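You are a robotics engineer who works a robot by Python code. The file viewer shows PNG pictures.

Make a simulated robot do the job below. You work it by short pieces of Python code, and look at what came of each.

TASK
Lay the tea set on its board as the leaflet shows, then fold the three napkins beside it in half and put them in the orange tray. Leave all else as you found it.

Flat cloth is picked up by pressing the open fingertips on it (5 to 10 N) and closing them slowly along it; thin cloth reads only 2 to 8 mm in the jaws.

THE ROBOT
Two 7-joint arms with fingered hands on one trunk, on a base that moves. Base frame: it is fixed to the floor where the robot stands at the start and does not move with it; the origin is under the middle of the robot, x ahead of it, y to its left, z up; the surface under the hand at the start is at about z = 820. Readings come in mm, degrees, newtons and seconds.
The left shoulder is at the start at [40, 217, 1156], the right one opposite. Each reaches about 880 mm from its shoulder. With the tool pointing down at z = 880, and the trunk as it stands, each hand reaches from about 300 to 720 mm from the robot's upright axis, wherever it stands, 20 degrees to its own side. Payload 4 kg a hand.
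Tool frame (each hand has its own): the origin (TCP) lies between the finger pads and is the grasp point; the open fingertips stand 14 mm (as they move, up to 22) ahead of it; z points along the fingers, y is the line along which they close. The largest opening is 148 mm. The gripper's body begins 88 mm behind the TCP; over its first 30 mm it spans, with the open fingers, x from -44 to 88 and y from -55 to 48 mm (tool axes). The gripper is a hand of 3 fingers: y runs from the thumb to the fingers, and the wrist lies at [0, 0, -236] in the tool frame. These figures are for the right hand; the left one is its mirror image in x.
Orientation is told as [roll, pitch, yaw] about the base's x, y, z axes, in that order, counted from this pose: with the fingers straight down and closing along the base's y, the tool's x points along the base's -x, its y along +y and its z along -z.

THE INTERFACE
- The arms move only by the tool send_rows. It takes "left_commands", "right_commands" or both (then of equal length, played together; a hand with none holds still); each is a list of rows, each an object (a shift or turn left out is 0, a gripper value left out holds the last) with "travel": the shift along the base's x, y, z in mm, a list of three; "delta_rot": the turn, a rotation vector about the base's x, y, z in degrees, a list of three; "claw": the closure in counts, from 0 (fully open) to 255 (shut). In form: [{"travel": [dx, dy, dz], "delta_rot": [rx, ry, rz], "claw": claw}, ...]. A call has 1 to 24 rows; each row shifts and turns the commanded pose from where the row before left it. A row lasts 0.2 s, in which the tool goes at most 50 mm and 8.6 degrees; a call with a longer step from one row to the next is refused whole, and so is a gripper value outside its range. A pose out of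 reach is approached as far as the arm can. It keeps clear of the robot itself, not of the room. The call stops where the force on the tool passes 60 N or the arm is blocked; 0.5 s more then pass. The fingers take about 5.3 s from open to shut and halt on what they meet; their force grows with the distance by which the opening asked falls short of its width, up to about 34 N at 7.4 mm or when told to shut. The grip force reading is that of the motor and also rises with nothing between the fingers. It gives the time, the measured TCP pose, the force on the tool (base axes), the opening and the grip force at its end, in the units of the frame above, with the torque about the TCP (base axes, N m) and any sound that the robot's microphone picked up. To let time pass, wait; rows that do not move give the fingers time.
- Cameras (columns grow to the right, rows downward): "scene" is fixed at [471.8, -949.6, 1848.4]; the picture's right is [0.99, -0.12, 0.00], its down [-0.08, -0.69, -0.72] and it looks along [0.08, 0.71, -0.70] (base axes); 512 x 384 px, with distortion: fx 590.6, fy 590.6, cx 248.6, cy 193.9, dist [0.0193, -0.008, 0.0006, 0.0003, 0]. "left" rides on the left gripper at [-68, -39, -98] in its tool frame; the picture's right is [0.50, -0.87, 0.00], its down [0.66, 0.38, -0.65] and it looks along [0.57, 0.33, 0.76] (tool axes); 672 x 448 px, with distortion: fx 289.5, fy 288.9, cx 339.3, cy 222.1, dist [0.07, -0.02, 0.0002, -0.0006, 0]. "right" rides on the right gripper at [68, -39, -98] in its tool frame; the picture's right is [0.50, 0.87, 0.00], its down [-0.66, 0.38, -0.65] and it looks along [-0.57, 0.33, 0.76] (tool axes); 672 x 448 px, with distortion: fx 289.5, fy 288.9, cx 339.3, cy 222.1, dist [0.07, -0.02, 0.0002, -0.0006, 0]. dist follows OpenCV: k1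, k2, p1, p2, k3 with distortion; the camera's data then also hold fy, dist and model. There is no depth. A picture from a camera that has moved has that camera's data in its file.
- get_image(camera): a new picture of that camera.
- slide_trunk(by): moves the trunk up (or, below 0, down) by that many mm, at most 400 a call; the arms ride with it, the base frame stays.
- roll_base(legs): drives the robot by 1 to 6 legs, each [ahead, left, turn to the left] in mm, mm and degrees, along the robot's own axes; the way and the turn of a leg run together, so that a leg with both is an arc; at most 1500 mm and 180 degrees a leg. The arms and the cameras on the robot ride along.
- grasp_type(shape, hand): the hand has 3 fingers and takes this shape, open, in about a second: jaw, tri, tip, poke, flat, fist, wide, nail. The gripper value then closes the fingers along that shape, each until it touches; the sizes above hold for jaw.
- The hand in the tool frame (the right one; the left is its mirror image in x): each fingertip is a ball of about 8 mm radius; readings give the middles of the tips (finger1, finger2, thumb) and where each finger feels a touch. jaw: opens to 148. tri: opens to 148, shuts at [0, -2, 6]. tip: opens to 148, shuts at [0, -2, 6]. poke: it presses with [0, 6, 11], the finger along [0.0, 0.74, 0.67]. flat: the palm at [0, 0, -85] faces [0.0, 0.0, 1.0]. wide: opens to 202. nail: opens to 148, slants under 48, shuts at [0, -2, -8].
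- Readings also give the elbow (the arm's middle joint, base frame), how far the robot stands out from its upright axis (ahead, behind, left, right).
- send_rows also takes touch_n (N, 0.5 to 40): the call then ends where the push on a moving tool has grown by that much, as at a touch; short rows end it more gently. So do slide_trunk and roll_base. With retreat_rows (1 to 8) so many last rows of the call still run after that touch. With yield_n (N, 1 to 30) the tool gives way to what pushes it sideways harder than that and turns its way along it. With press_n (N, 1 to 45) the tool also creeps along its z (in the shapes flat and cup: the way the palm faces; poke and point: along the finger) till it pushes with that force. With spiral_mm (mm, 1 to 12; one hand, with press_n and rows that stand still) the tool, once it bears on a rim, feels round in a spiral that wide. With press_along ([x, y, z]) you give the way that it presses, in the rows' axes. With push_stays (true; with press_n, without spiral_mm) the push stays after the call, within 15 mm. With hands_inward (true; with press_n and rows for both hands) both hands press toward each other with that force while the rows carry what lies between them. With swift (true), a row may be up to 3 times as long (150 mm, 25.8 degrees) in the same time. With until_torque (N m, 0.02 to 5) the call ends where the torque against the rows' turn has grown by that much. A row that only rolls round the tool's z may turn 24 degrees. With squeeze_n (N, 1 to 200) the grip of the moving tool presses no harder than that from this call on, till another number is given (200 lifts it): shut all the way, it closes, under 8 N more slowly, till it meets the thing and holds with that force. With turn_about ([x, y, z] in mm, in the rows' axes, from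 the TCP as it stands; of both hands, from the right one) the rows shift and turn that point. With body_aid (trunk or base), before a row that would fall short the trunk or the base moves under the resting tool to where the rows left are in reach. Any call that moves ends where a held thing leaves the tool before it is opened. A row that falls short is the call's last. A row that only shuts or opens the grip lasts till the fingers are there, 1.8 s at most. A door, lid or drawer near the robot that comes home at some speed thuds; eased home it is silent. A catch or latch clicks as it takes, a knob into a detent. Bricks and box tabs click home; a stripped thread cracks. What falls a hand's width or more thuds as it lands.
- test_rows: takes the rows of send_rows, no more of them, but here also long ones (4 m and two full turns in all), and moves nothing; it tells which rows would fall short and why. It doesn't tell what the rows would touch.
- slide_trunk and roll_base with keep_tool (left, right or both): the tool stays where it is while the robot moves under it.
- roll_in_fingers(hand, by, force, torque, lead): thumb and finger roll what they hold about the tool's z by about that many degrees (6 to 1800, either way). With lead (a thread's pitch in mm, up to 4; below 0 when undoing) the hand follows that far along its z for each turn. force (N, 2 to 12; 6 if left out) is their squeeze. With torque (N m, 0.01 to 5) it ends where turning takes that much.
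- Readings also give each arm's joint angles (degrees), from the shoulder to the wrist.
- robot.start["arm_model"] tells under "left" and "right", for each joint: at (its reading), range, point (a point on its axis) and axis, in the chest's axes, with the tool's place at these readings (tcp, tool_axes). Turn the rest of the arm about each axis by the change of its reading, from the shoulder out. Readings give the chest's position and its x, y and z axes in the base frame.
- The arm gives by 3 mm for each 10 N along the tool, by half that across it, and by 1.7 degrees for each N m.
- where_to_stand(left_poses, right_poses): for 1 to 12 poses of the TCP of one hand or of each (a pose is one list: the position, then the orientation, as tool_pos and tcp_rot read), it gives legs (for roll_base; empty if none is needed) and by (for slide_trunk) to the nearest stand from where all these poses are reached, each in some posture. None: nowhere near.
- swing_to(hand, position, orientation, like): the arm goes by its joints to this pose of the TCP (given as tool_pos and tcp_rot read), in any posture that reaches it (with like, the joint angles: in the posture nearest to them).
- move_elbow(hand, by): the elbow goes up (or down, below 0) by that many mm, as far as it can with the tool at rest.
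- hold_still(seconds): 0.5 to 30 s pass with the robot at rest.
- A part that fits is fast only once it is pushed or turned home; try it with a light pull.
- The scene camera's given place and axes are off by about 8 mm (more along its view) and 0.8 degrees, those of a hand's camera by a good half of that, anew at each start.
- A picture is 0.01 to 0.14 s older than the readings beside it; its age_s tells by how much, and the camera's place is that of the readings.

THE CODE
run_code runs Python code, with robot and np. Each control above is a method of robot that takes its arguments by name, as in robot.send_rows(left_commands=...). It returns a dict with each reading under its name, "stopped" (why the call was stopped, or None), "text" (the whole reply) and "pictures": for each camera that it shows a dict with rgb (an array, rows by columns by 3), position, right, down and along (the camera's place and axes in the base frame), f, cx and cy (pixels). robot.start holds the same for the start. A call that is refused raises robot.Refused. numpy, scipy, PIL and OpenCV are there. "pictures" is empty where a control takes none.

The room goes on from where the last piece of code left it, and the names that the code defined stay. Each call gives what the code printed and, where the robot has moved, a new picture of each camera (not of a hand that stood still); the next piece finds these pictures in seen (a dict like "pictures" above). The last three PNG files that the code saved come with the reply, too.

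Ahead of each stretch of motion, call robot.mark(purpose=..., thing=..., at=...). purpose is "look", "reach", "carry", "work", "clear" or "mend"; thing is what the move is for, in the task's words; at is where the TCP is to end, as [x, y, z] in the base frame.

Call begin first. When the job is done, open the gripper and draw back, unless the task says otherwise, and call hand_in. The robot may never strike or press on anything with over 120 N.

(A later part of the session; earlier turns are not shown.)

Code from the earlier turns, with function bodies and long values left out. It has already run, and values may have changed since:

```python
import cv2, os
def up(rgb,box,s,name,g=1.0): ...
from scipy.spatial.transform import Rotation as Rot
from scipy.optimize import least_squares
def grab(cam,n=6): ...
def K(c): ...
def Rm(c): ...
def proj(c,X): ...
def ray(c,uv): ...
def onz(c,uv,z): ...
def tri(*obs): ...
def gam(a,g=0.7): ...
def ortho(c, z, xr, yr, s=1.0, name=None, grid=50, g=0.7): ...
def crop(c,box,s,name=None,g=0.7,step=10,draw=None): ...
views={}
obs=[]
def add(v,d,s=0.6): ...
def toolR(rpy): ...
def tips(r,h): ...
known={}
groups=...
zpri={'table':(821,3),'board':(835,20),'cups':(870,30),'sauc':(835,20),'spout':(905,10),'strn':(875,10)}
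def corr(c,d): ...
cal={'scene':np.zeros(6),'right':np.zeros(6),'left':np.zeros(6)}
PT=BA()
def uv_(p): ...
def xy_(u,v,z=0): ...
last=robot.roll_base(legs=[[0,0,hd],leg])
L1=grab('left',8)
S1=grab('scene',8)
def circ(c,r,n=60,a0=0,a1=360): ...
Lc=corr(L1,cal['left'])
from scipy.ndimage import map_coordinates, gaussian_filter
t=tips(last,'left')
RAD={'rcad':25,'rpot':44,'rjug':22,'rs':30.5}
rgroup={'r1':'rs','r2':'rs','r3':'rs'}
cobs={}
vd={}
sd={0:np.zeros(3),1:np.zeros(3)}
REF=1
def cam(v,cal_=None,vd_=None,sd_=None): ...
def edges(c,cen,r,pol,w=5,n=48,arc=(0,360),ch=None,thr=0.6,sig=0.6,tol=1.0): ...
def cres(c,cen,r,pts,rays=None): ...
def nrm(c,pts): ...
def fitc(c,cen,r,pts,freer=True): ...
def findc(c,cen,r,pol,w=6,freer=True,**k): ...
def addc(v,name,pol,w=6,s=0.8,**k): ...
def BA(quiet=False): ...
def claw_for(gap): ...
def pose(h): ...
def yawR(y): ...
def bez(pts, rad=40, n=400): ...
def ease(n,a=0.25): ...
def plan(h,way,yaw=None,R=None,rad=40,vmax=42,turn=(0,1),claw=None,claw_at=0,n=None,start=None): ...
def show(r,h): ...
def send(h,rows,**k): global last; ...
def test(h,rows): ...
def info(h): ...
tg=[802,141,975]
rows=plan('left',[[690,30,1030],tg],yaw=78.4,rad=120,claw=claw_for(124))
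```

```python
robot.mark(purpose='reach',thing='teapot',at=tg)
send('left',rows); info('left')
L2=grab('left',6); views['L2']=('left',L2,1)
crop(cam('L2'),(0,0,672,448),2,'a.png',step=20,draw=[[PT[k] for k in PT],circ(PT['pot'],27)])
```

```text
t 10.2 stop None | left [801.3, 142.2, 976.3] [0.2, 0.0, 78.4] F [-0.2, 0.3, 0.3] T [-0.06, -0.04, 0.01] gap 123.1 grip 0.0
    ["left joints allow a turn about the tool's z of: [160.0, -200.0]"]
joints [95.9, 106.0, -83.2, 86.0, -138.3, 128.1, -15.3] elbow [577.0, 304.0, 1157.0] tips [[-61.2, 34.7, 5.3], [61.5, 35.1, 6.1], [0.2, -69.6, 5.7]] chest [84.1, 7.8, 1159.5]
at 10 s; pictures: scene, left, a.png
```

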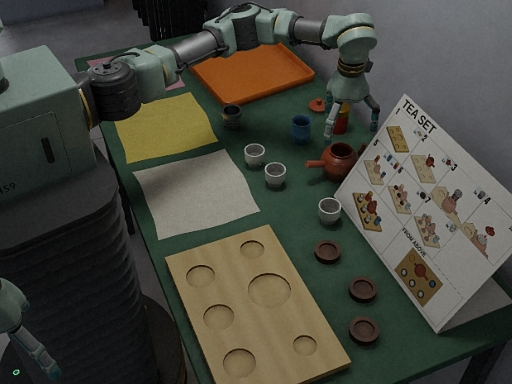

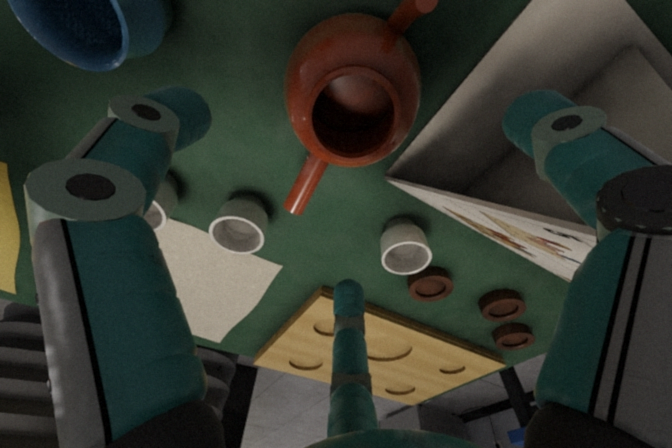

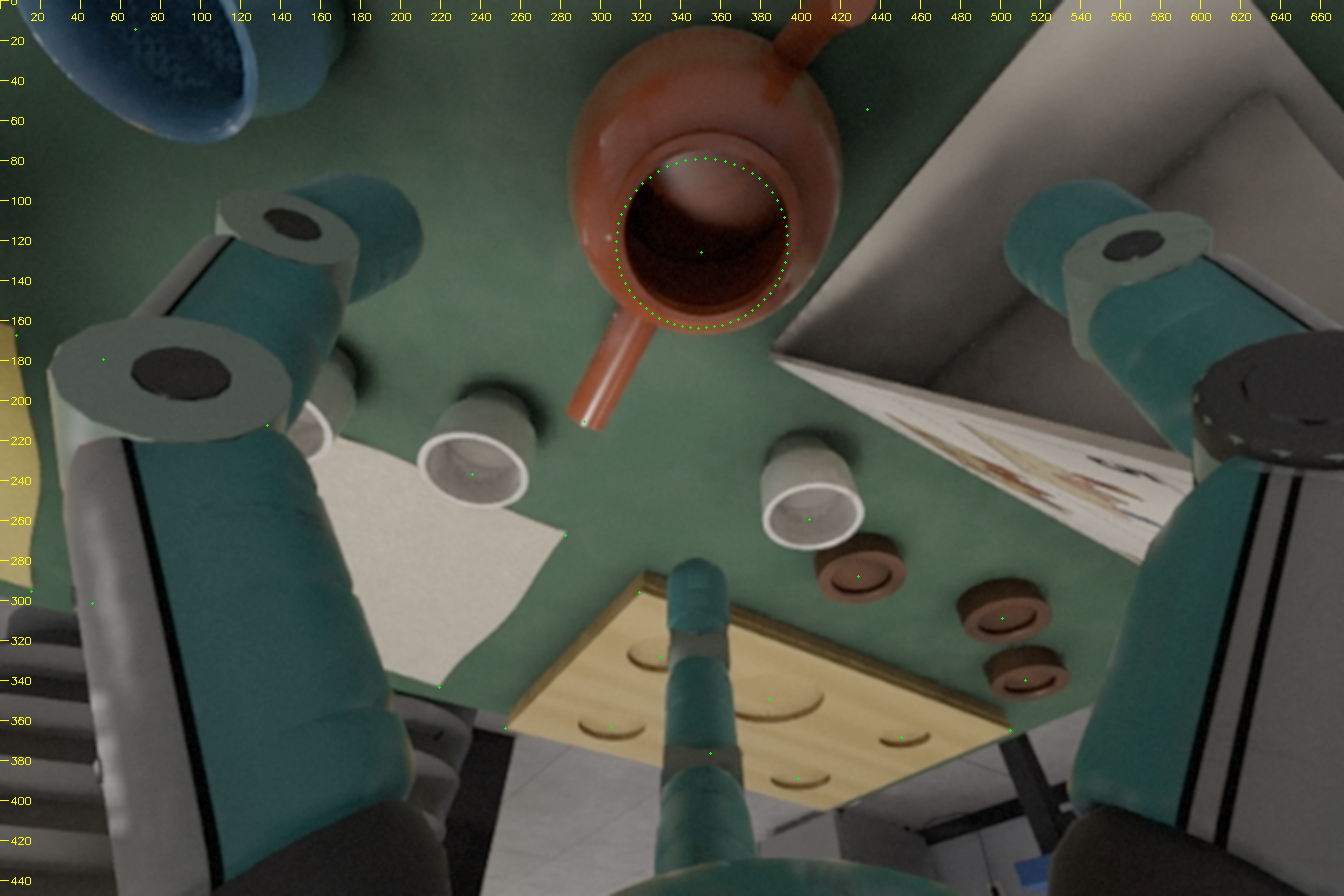

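```python
S2=grab('scene',8); views['S2']=('scene',S2,1)
crop(cam('L2'),(270,0,450,230),5,'a.png',step=10,g=0.6)
crop(cam('L2'),(200,200,545,410),4,'b.png',step=10,g=0.7)
crop(cam('S2'),(280,70,410,200),8,'c.png',step=10,draw=[tips(last,'left')])
```

```text
at 10 s; pictures: a.png, b.png, c.png
```

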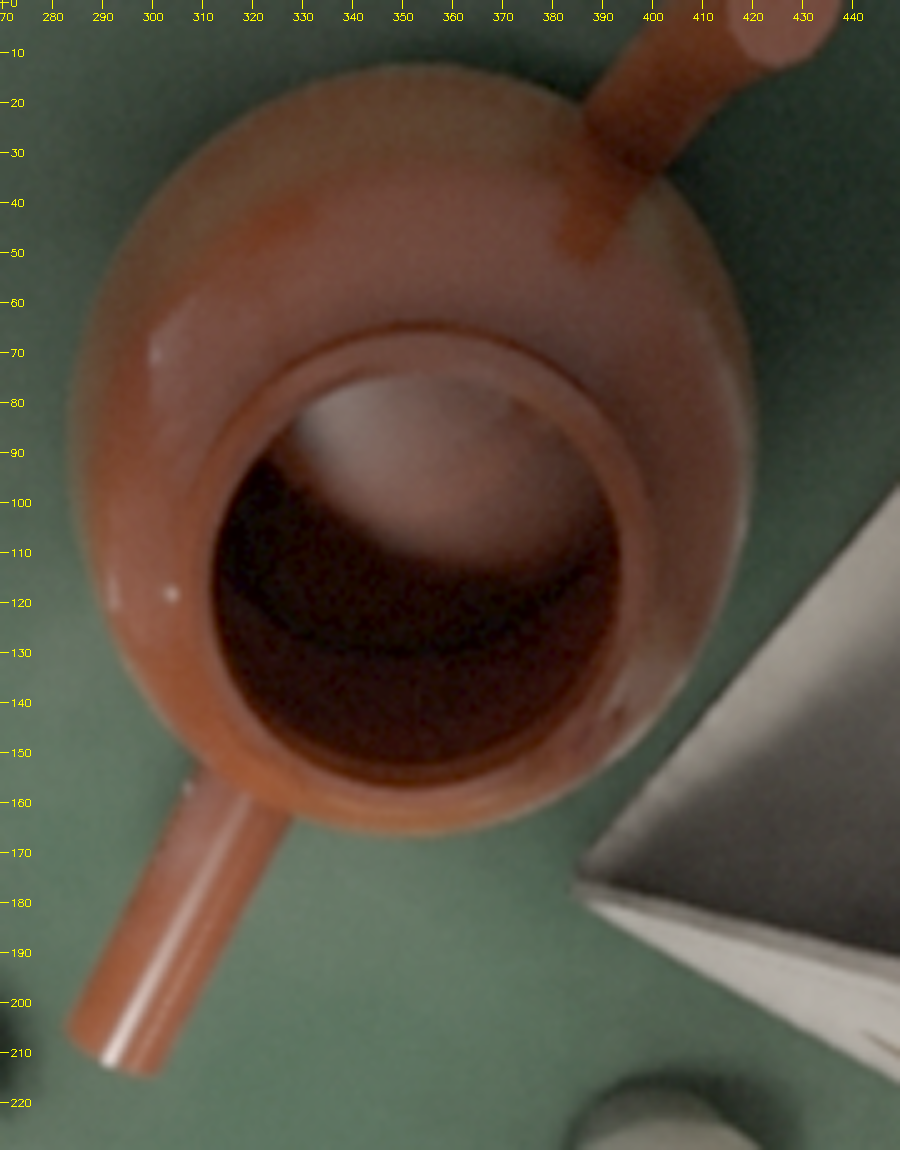

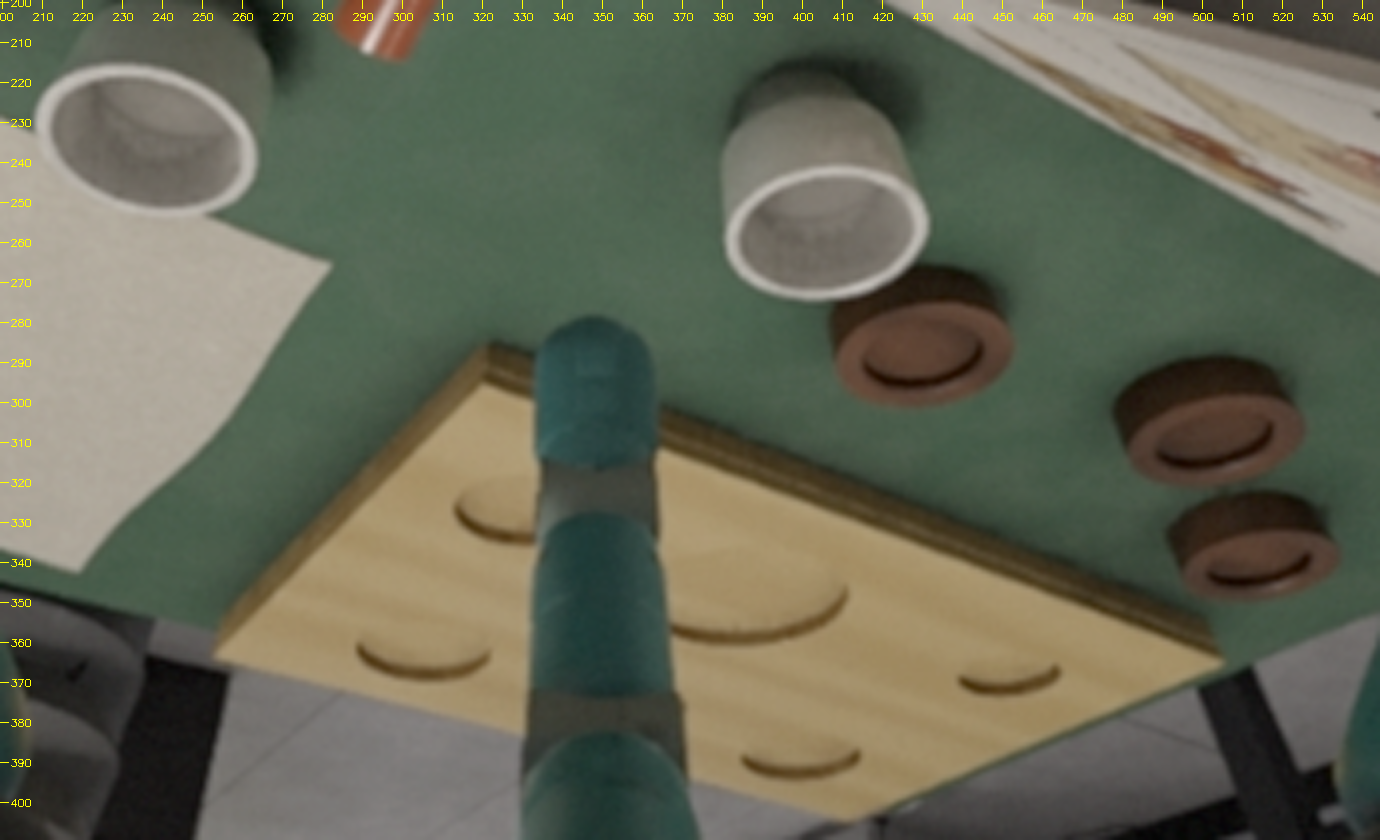

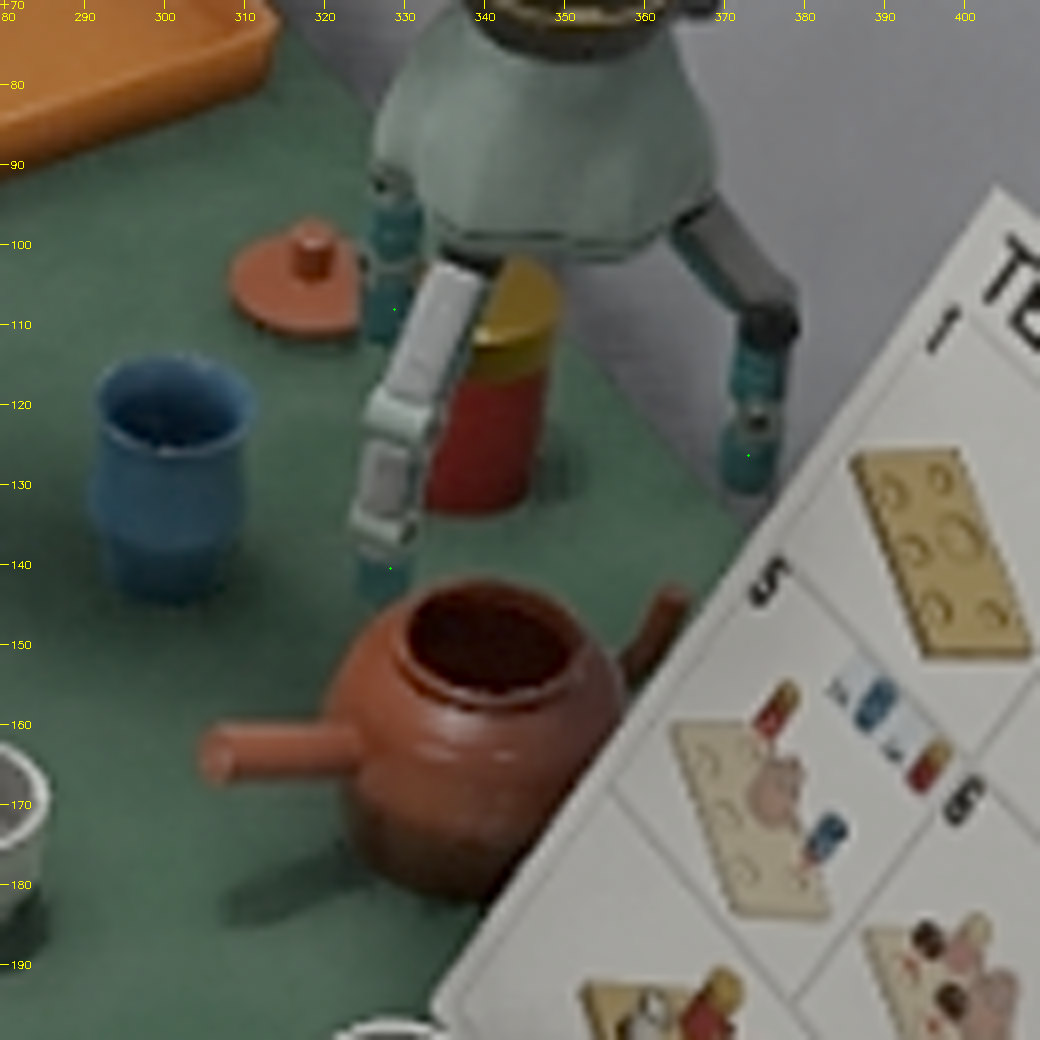

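```python
add('L2',dict(bFL=(320,295.5),bFR=(506,365),bNL=(252.3,364),wFR=(282.6,265.3),wNR=(219,342.8),bFLb=(321.6,284.7)),0.6)
groups['table'].append('bFLb')
t=tips(last,'left'); known['l2a']=t[0]; known['l2b']=t[1]; known['l2t']=t[2]
add('S2',dict(l2a=(328.2,109),l2b=(327.3,141.3),l2t=(372.8,127.5)),0.8)
add('S2',dict(wNR=(159.5,238.5)),1.0)
obs[:]=[o for o in obs if o[1] not in ('cA','cB','cC','pot')]
RAD.update(cup=23.5,pot=25); rgroup.update(cA='cup',cB='cup',cC='cup')
for v,ns in (('S0','ABC'),('R0','ABC'),('L1','AB'),('L2','BC')):
    for n in ns: addc(v,'c'+n,2,w=4 if v[0]=='L' else 2.5,s=1.0)
pm=[(311.8,117),(313.7,104),(319.5,91.5),(326.5,83.5),(340,75.7),(355,73.3),(370,75.8),(381,83.5),(389.5,95),(393.3,110),(392.5,126),(387,138.5),(376,150),(364,155.2),(350,157),(336,154),(324,146.5),(315,133)]
cobs[('L2','pot')]=(np.array(pm,float),1.0)
addc('S0','pot',1,w=2,s=1.2); 
BA()
crop(cam('L2'),(270,0,450,230),5,'a.png',step=10,g=0.6,draw=[circ(PT['pot'],RAD['pot']),circ([*PT['pot'][:2],862],47)])
crop(cam('S0'),(295,130,380,195),12,'b.png',step=10,draw=[circ(PT['pot'],RAD['pot']),circ([*PT['pot'][:2],862],47),circ([*PT['pot'][:2],822],40)])
crop(cam('R0'),(345,290,405,370),12,'c.png',step=10,g=0.5,draw=[circ(PT['pot'],RAD['pot']),circ([*PT['pot'][:2],862],47),circ([*PT['pot'][:2],822],40)])
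for z in (880,885,890): print(onz(cam('L2'),(291.3,209.5),z),onz(cam('L2'),(426,3),z+10))
```

```text
S0 cA [594.1 195.5 867.4] 24.1 48 / 48 rms 0.17
S0 cB [636.9 118.  867.4] 24.2 48 / 48 rms 0.15
S0 cC [745.  -18.3 867.4] 24.2 48 / 48 rms 0.15
R0 cA [594.6 196.3 867.4] 24.3 48 / 48 rms 0.13
R0 cB [637.5 118.3 867.4] 24.3 48 / 48 rms 0.11
R0 cC [746.2 -17.9 867.4] 24.3 48 / 48 rms 0.16
L1 cA [594.8 197.2 867.4] 24.3 48 / 48 rms 0.17
L1 cB [637.8 119.3 867.4] 24.2 48 / 48 rms 0.15
L2 cB [638.7 118.5 867.4] 24.5 48 / 48 rms 0.26
L2 cC [747.  -18.7 867.4] 24.6 48 / 48 rms 0.17
S0 pot [802.5 141.3 894.6] 25.0 48 / 48 rms 0.18
rms 0.28 {'scene': [-0.72, -4.44, 8.46, 0.59, 0.86, 0.36], 'right': [-0.04, 0.99, -2.84, 0.05, -0.07, -0.41], 'left': [-5.99, 2.16, 2.92, 0.29, 0.09, 0.63]} sig left [0.9  0.98 1.22 0.1  0.11 0.12] stands {0: [0.36, 0.38, -0.16], 1: [0.0, 0.0, 0.0]}
Z {'board': (840.6, 1.1), 'cad': (896.0, 2.4), 'cups': (867.7, 1.0), 'hend': (881.2, 2.1), 'jug': (887.7, 2.2), 'knob': (849.7, 3.1), 'pot': (894.5, 1.2), 'sauc': (835.5, 1.6), 'spout': (905.0, 10.0), 'strn': (871.3, 3.7), 'table': (820.9, 1.2)} R {'cup': 24.4, 'pot': 25.7, 'rcad': 26.8, 'rjug': 23.2, 'rpot': 44.6, 'rs': 30.9}
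bFL [603.5 -34.1]; bFLb [602.3 -37.1]; bFR [ 714.2 -396.6]; bNL [ 365.  -107.6]; cA [595.3 197. ]; cB [638.4 119.2]; cC [746.8 -17.1]; cad [840.1 315.1]; hend [715.6 113.7]; jug [729.6 278.7]; knob [805.1 419.6]; pNL [113.2 740.2]; pNR [183.  502.9]; pot [804.7 143.4]; r1 [ 440.8 -167.6]; r2 [ 472.9 -272.4]; r3 [ 504.8 -377.4]; rcad [ 557.3 -105.9]; rjug [ 633.  -353.5]; rpot [ 581.3 -218.2]; s1 [ 724.1 -121.2]; s2 [ 777.1 -229.6]; s3 [ 756.2 -327.5]; spout [861.8 147.3]; strn [551.  364.1]; tNL [ 76.1 755.4]; wFL [523.3 267. ]; wFR [591.8  27.3]; wNL [279.3 199.4]; wNR [348.9 -40.4]; yFR [507.7 297.7]; yNL [197.3 471.2]; yNR [265.2 231.7]
[712.31229102 112.6649867  880.        ] [867.30884484 162.69353055 890.        ]
[715.78556244 114.97173373 885.        ] [866.7463498 163.7622869 895.       ]
[719.25883385 117.27848077 890.        ] [866.18385476 164.83104325 900.        ]
at 10 s; pictures: a.png, b.png, c.png
```

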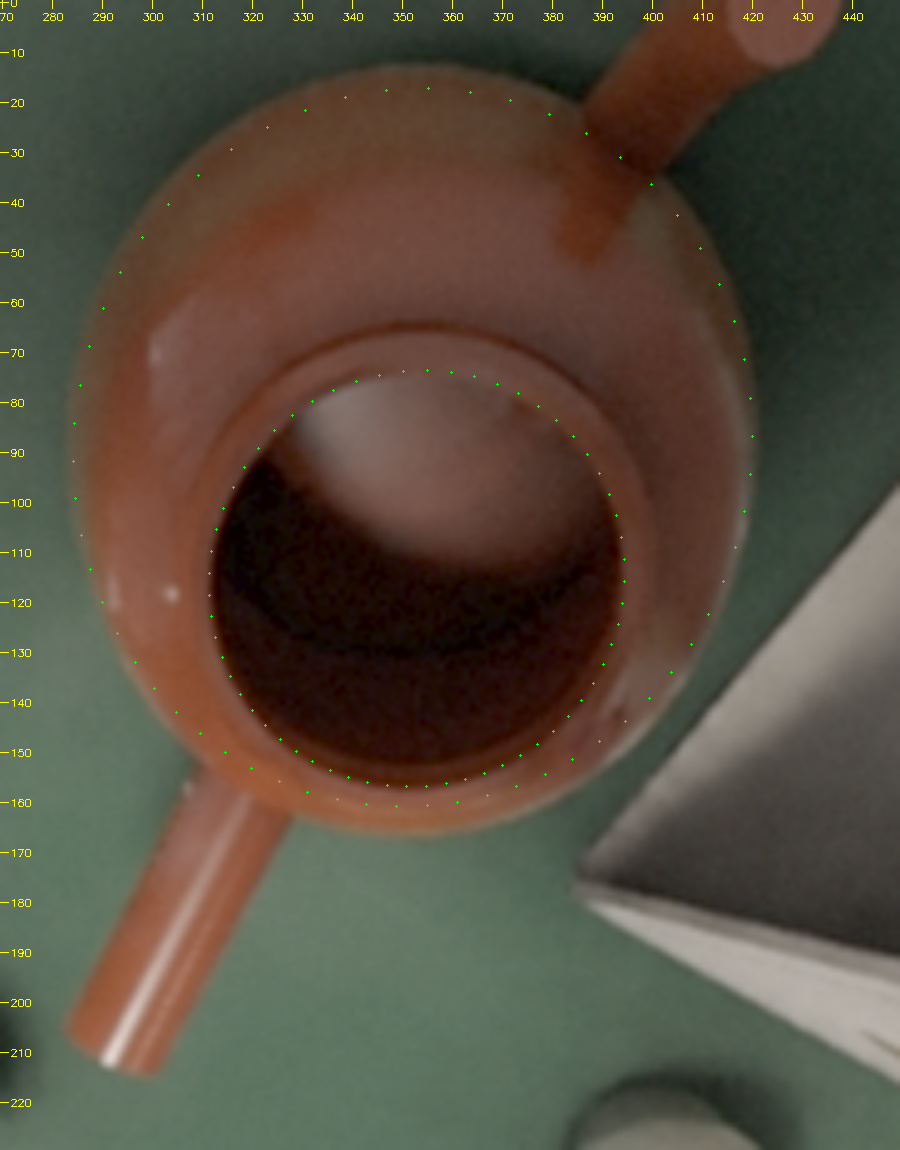

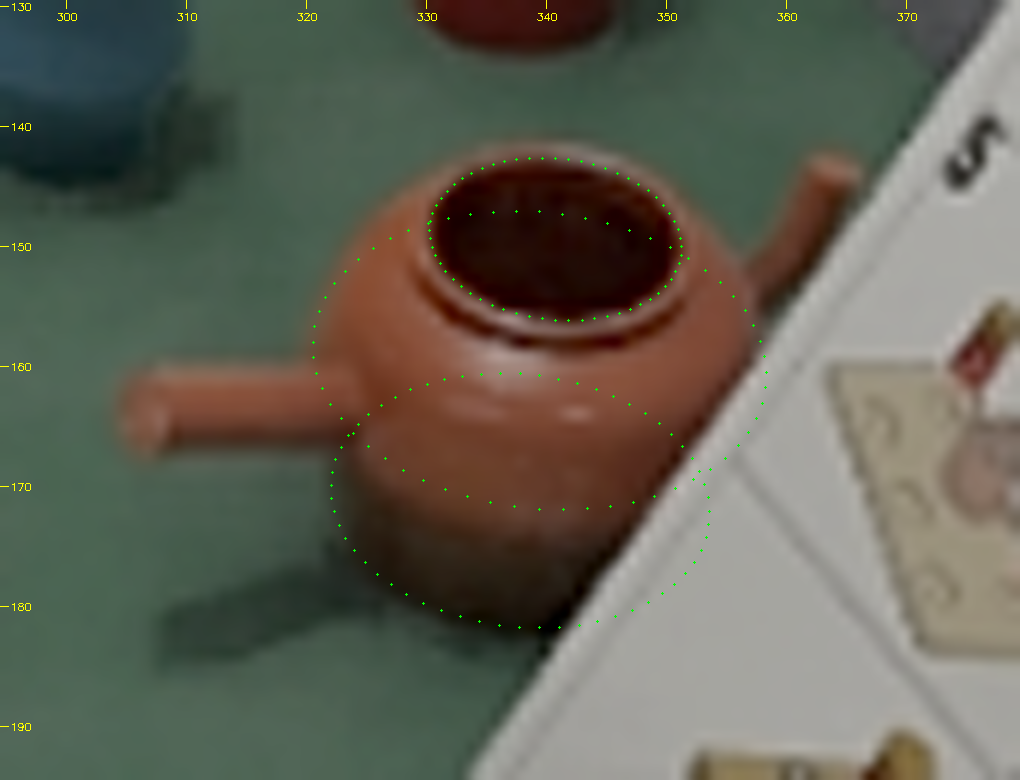

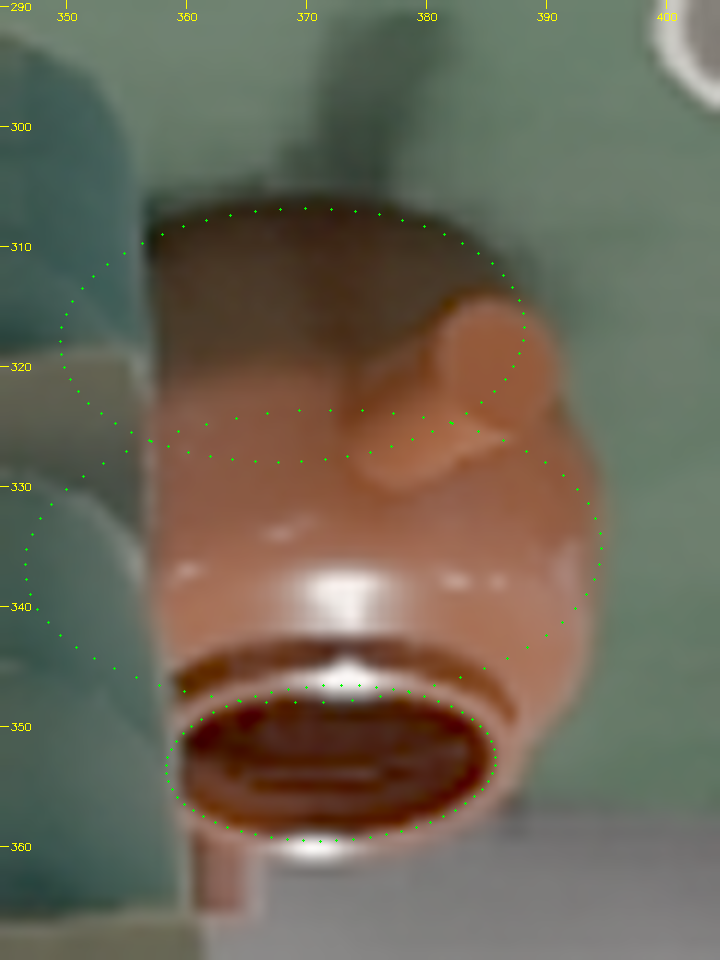

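```python
tg=[804.7,143.4,857]
robot.mark(purpose='reach',thing='teapot',at=tg)
rows=plan('left',[[804.7,143.4,925],tg],yaw=78.3,rad=20,vmax=24)
send('left',rows)
if not last['stopped']:
    send('left',[dict(claw=claw_for(80))],squeeze_n=18); info('left')
```

```text
t 12.1 stop None | left [809.7, 140.3, 860.9] [-1.8, -0.1, 77.9] F [10.4, -3.4, 8.9] T [-0.15, -0.57, -0.09] gap 127.1 grip 0.2
    ['left_touch: [-, -, [-0.9, -75.5, 4.3]]', "left joints allow a turn about the tool's z of: [170.0, -190.0]"]
t 13.8 stop None | left [804.9, 143.6, 856.4] [0.0, -0.1, 78.3] F [0.3, 0.9, 0.3] T [-0.08, -0.01, 0.01] gap 89.0 grip 18.0
    ['left_touch: [[-39.0, 25.2, 4.2], [34.6, 19.5, 5.5], [-1.3, -53.5, -2.2]]', "left joints allow a turn about the tool's z of: [170.0, -190.0]"]
joints [107.0, 107.2, -110.9, 84.9, -126.6, 102.4, -2.2] elbow [574.0, 305.0, 1122.0] tips [[-44.1, 27.4, 6.0], [40.0, 22.7, 6.3], [-0.7, -58.4, 6.2]] chest [84.4, 7.9, 1154.8]
at 14 s; pictures: scene, left
```

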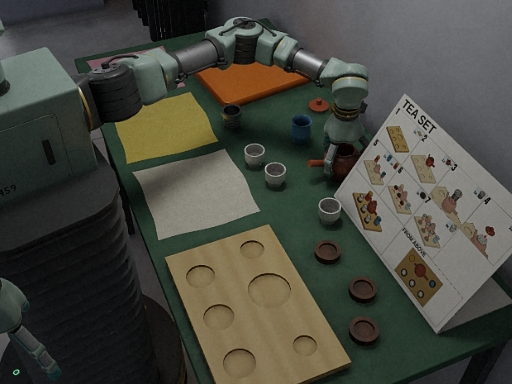

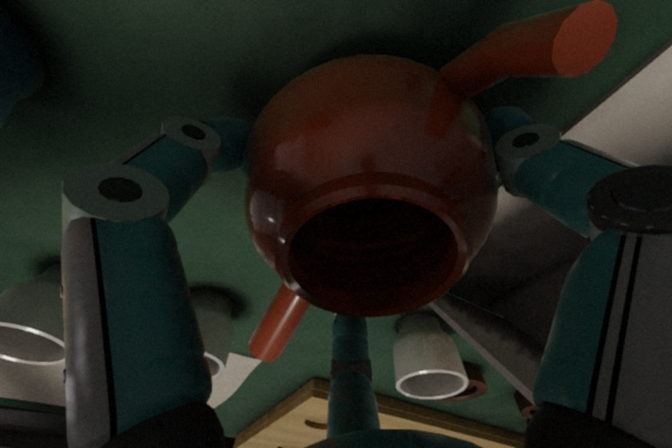

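```python
L3=grab('left',6); views['L3']=('left',L3,1); S3=grab('scene',6); views['S3']=('scene',S3,1)
c=cam('L3')
crop(c,(220,0,640,380),3,'a.png',step=20,g=0.45,draw=[circ(PT['pot'],RAD['pot']),circ([*PT['pot'][:2],862],47)])
crop(cam('S3'),(290,90,420,230),8,'b.png',step=10,g=0.6,draw=[circ(PT['pot'],RAD['pot'])])
print(onz(c,(263,355),885),onz(c,(585,38),895),onz(c,(585,38),890),tri((c,(585,38)),(cam('L2'),(426,2))))
```

```text
[720.34045385 114.85803837 885.        ] [874.18476979 168.39769478 895.        ] [876.22201396 165.48145768 890.        ] (array([869.9, 167.3, 897.7]), [[-18.1, 29.0], [3.5, -11.5]])
at 14 s; pictures: a.png, b.png
```

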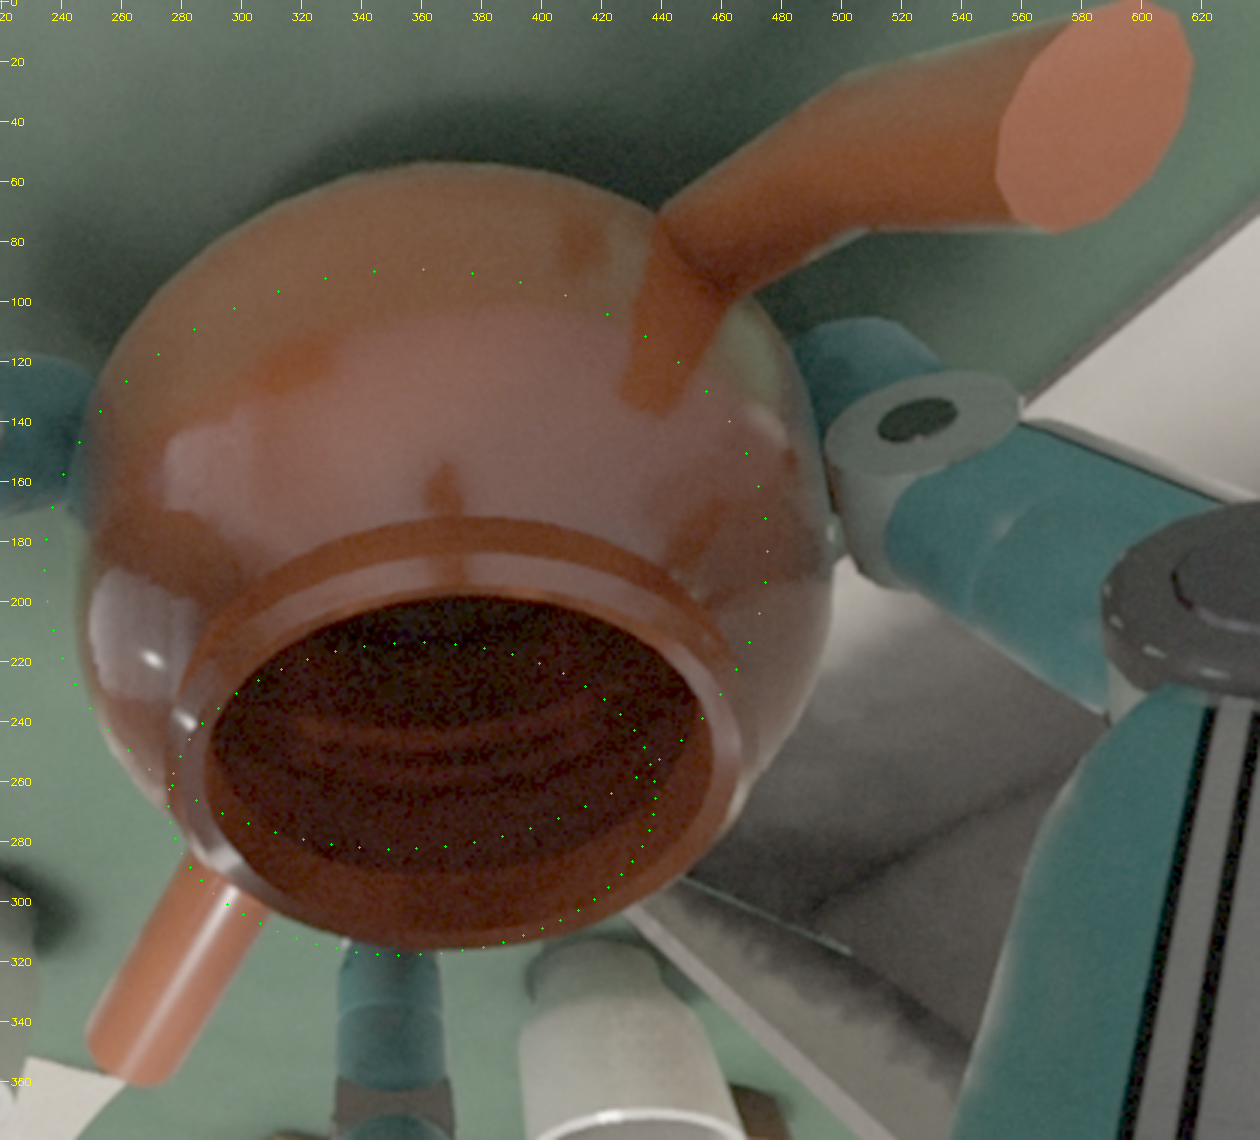

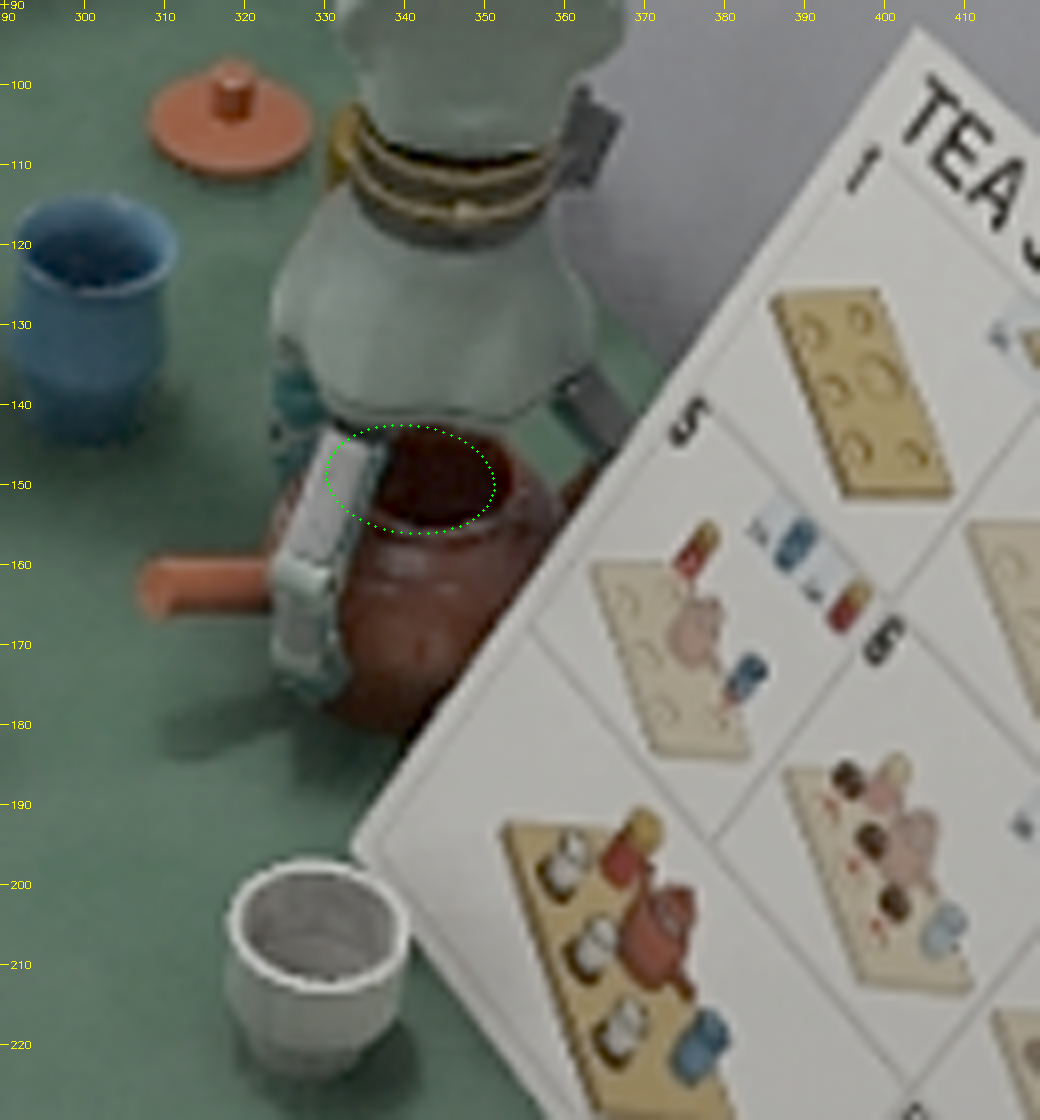

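```python
def toolpose(r,h): return np.array(r[h+'_tool_pos'],float),toolR(r[h+'_tcp_rot'])
pm=np.array([(288,256),(291.5,241),(303,226),(320,212.5),(345,202),(372,198),(400,201),(425,210),(446,225),(456,242),(456,256),(448,274),(432,290),(312,296),(296,279)],float)
cen,r,e=fitc(c,PT['pot'],25.7,pm); print(cen,r,e.round(1))
cen2,r2,p,e=findc(c,cen,r,1,w=4,arc=(-80,170),thr=0.3); print(cen2,r2,len(p))
p0,R0_=toolpose(last,'left'); off=R0_.T@(cen2-p0); print('offset tool',off)
sp=onz(c,(585,38),894); hh=onz(c,(263,355),886); az=np.degrees(np.arctan2(*(sp-hh)[[1,0]])); print('az',az)
yaw1=78.3+107.07-az
d=toolR([0,0,yaw1])@off
tg=[PT['rpot'][0]-d[0],PT['rpot'][1]-d[1],905]
rows=plan('left',[[803,142,935],[tg[0],tg[1],935],tg],yaw=yaw1,rad=[45,40],vmax=32,turn=(0.15,0.9))
print(tg,yaw1); test('left',rows)
```

```text
[811.44248611 144.68767928 894.54768329] 25.447561388797272 [-0.1 -0.2  0.7  0.2 -0.3 -0.3  0.5  1.  -0.  -1.2 -0.6  0.2  0.4 -0.5
  1. ]
[811.44411816 144.47748404 894.54768329] 25.795289503358795 48
offset tool [ -2.25289331  -6.23020716 -38.14380935]
az 18.736070316138044
[582.017305840245, -224.80873623399845, 905] 166.63392968386196
20 rows: every row is in reach
left fingertips at the last pose, as now bent (base frame): [[533.0, -241.0, 899.0], [615.0, -257.0, 900.0], [595.0, -168.0, 900.0]]
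at 14 s; pictures: scene
```

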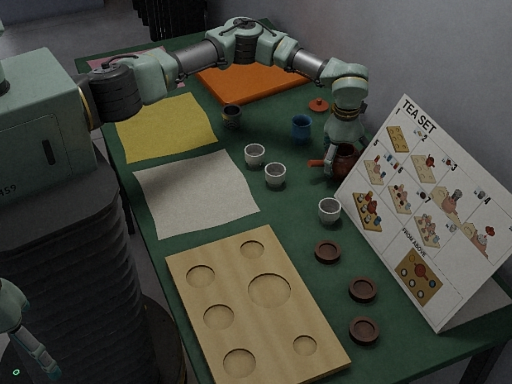

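```python
tg[2]=893
rows=plan('left',[[803,142,938],[tg[0],tg[1],938],tg],yaw=yaw1,rad=[45,50],vmax=29,turn=(0.15,0.9))
print(len(rows))
robot.mark(purpose='carry',thing='teapot',at=tg)
send('left',rows); info('left')
L4=grab('left',6); views['L4']=('left',L4,1); S4=grab('scene',6); views['S4']=('scene',S4,1)
p0,R0_=toolpose(last,'left'); pc=p0+R0_@off; print(pc)
dr=[circ(pc,25.7),circ(PT['rpot'],44.6),circ(PT['r1'],30.9),circ(PT['r2'],30.9),circ(PT['r3'],30.9),circ(PT['rjug'],23.2),circ(pc-[0,0,73],41)]
crop(cam('L4'),(0,0,672,448),2,'a.png',step=20,g=0.6,draw=dr)
crop(cam('S4'),(200,200,350,340),7,'b.png',step=10,g=0.6,draw=dr)
```

```text
22
t 18.7 stop None | left [582.1, -225.9, 894.0] [-0.3, 0.1, 166.5] F [0.0, 0.7, -2.2] T [-0.14, 0.0, 0.01] gap 89.0 grip 17.9
    ['left_touch: [[-39.9, 24.1, 4.8], [35.4, 20.3, 5.9], [-1.3, -54.3, -2.1]]', "left joints allow a turn about the tool's z of: [340.0, -20.0]"]
joints [97.6, 62.0, -104.0, 112.6, -120.0, 98.6, 159.0] elbow [656.0, 43.0, 1172.0] tips [[-44.8, 26.5, 6.1], [38.9, 23.1, 5.9], [-0.7, -58.4, 6.2]] chest [84.1, 5.7, 1152.2]
[ 581.25233855 -219.49473729  932.17191744]
at 19 s; pictures: scene, left, a.png, b.png
```

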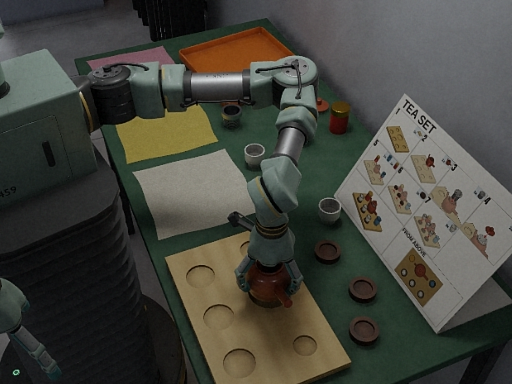

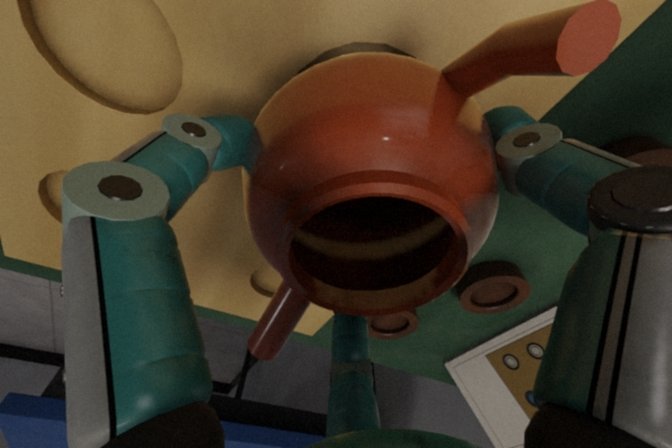

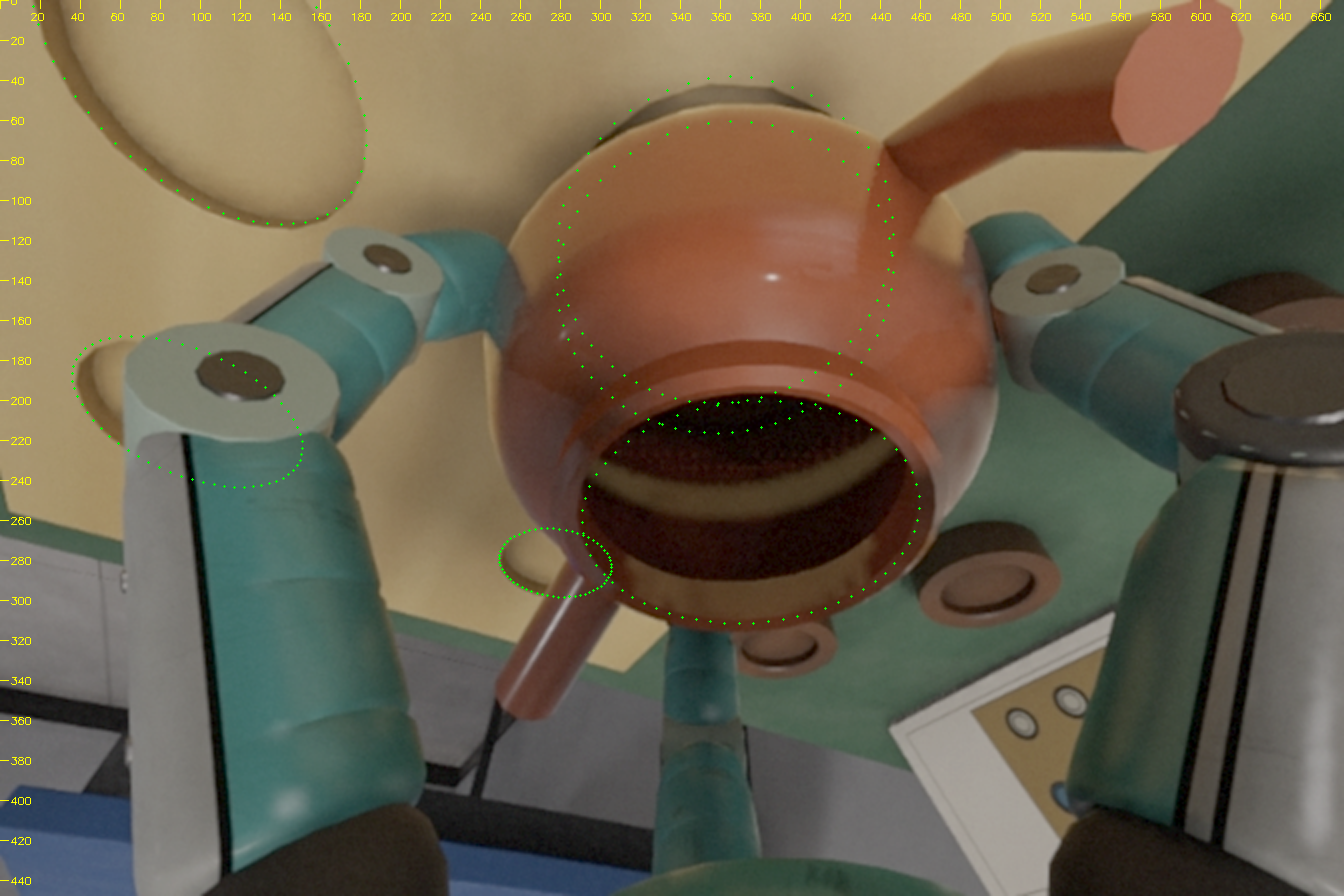

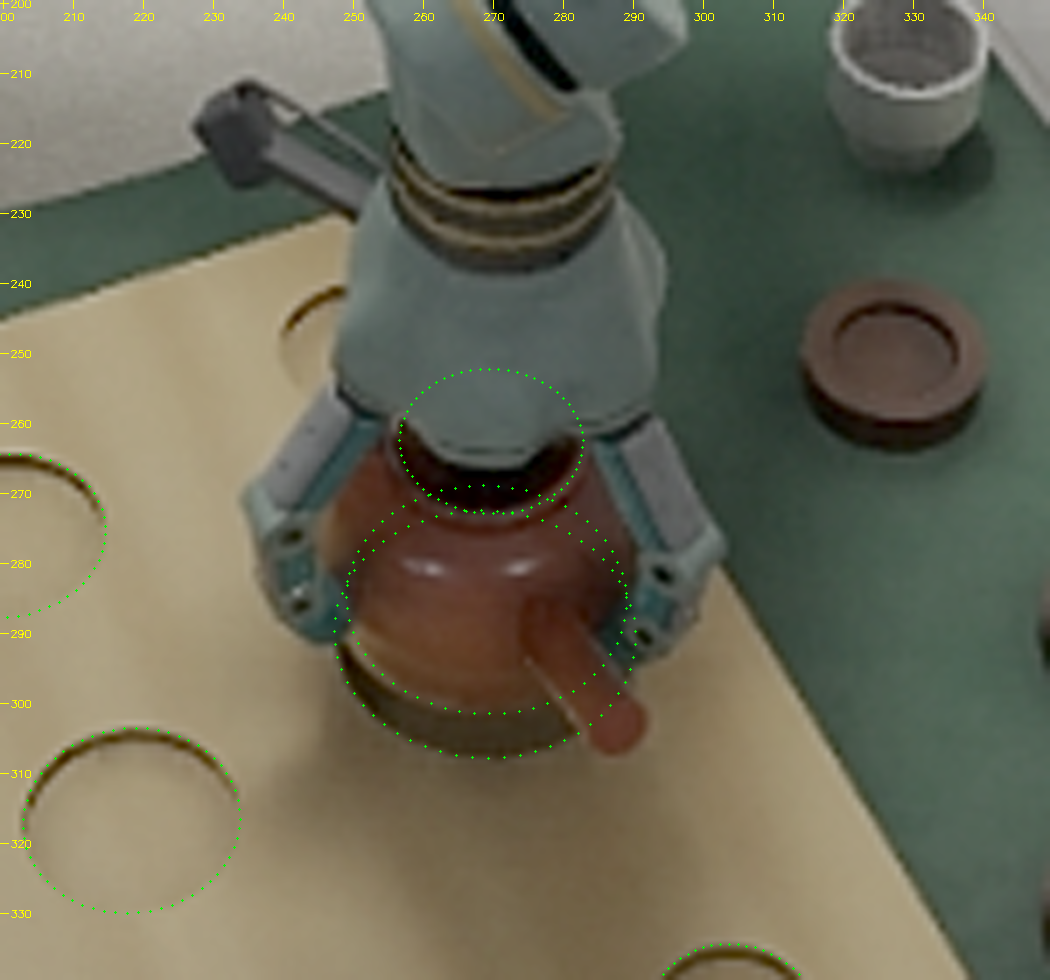

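```python
c=cam('L4')
crop(c,(0,0,440,130),3,'a.png',step=20,g=0.7)
def addarc(v,name,pol,w=4,s=0.8,**k):
    p=edges(cam(v),PT[name],RAD[rgroup.get(name,name)],pol,w,**k); e=cres(cam(v),PT[name],RAD[rgroup.get(name,name)],p)
    print(v,name,len(p),e.round(1)); cobs[(v,name)]=(p,s); return p
u=proj(c,circ(PT['rpot'],44.6,36)); print([(i*10,*x.round()) for i,x in enumerate(u) if x[1]<70])
p1=addarc('L4','r2',1,w=5,n=40,thr=1.5)
p2=addarc('L4','rpot',1,w=7,arc=(108,172),n=14)
add('L4',dict(bFR=(312.5,335.5)),0.7)
BA(True)
c=cam('L4'); cen,r,p,e=findc(c,pc,25.7,1,w=6,arc=(10,260),thr=0.3); print('pot',cen,r,'recess',PT['rpot'])
crop(c,(0,0,480,340),2.7,'b.png',step=20,g=0.7,draw=[circ(cen,r),circ(PT['rpot'],44.6),circ(PT['r2'],30.9)])
```

```text
[(100, 424.0, 61.0), (110, 411.0, 51.0), (120, 396.0, 43.0), (130, 379.0, 39.0), (140, 361.0, 38.0), (150, 344.0, 41.0), (160, 327.0, 47.0), (170, 312.0, 57.0), (180, 300.0, 69.0)]
L4 r2 25 [-1.3 -1.   0.2  0.4  0.4  1.4  1.3  1.7  1.1 -0.5 -0.3 -1.  -0.9 -1.9
 -1.5 -1.9 -1.5 -2.4 -1.9 -2.  -1.7 -2.8 -2.  -2.1 -1.6]
L4 rpot 14 [2.6 4.5 4.8 4.3 3.4 4.1 4.3 3.6 2.7 3.1 3.4 2.7 1.9 2.5]
rms 0.29 {'scene': [-0.81, -4.9, 6.23, 0.62, 0.85, 0.39], 'right': [-0.6, 0.83, -3.2, 0.07, -0.06, -0.4], 'left': [-5.72, 1.84, 2.18, 0.28, 0.09, 0.66]} sig left [0.58 0.85 0.86 0.09 0.1  0.1 ] stands {0: [0.03, 0.31, -0.14], 1: [0.0, 0.0, 0.0]}
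Z {'board': (840.5, 1.1), 'cad': (896.1, 2.4), 'cups': (867.6, 1.0), 'hend': (881.1, 2.1), 'jug': (887.7, 2.2), 'knob': (849.6, 3.1), 'pot': (894.4, 1.2), 'sauc': (835.4, 1.6), 'spout': (905.0, 10.0), 'strn': (871.3, 3.6), 'table': (820.7, 1.2)} R {'cup': 24.4, 'pot': 25.7, 'rcad': 26.9, 'rjug': 23.2, 'rpot': 44.7, 'rs': 30.9}
pot [ 579.80476499 -218.41573304  932.17191744] 25.87181749095895 recess [ 581.4506604  -218.82709264  840.49767779]
at 19 s; pictures: a.png, b.png
```

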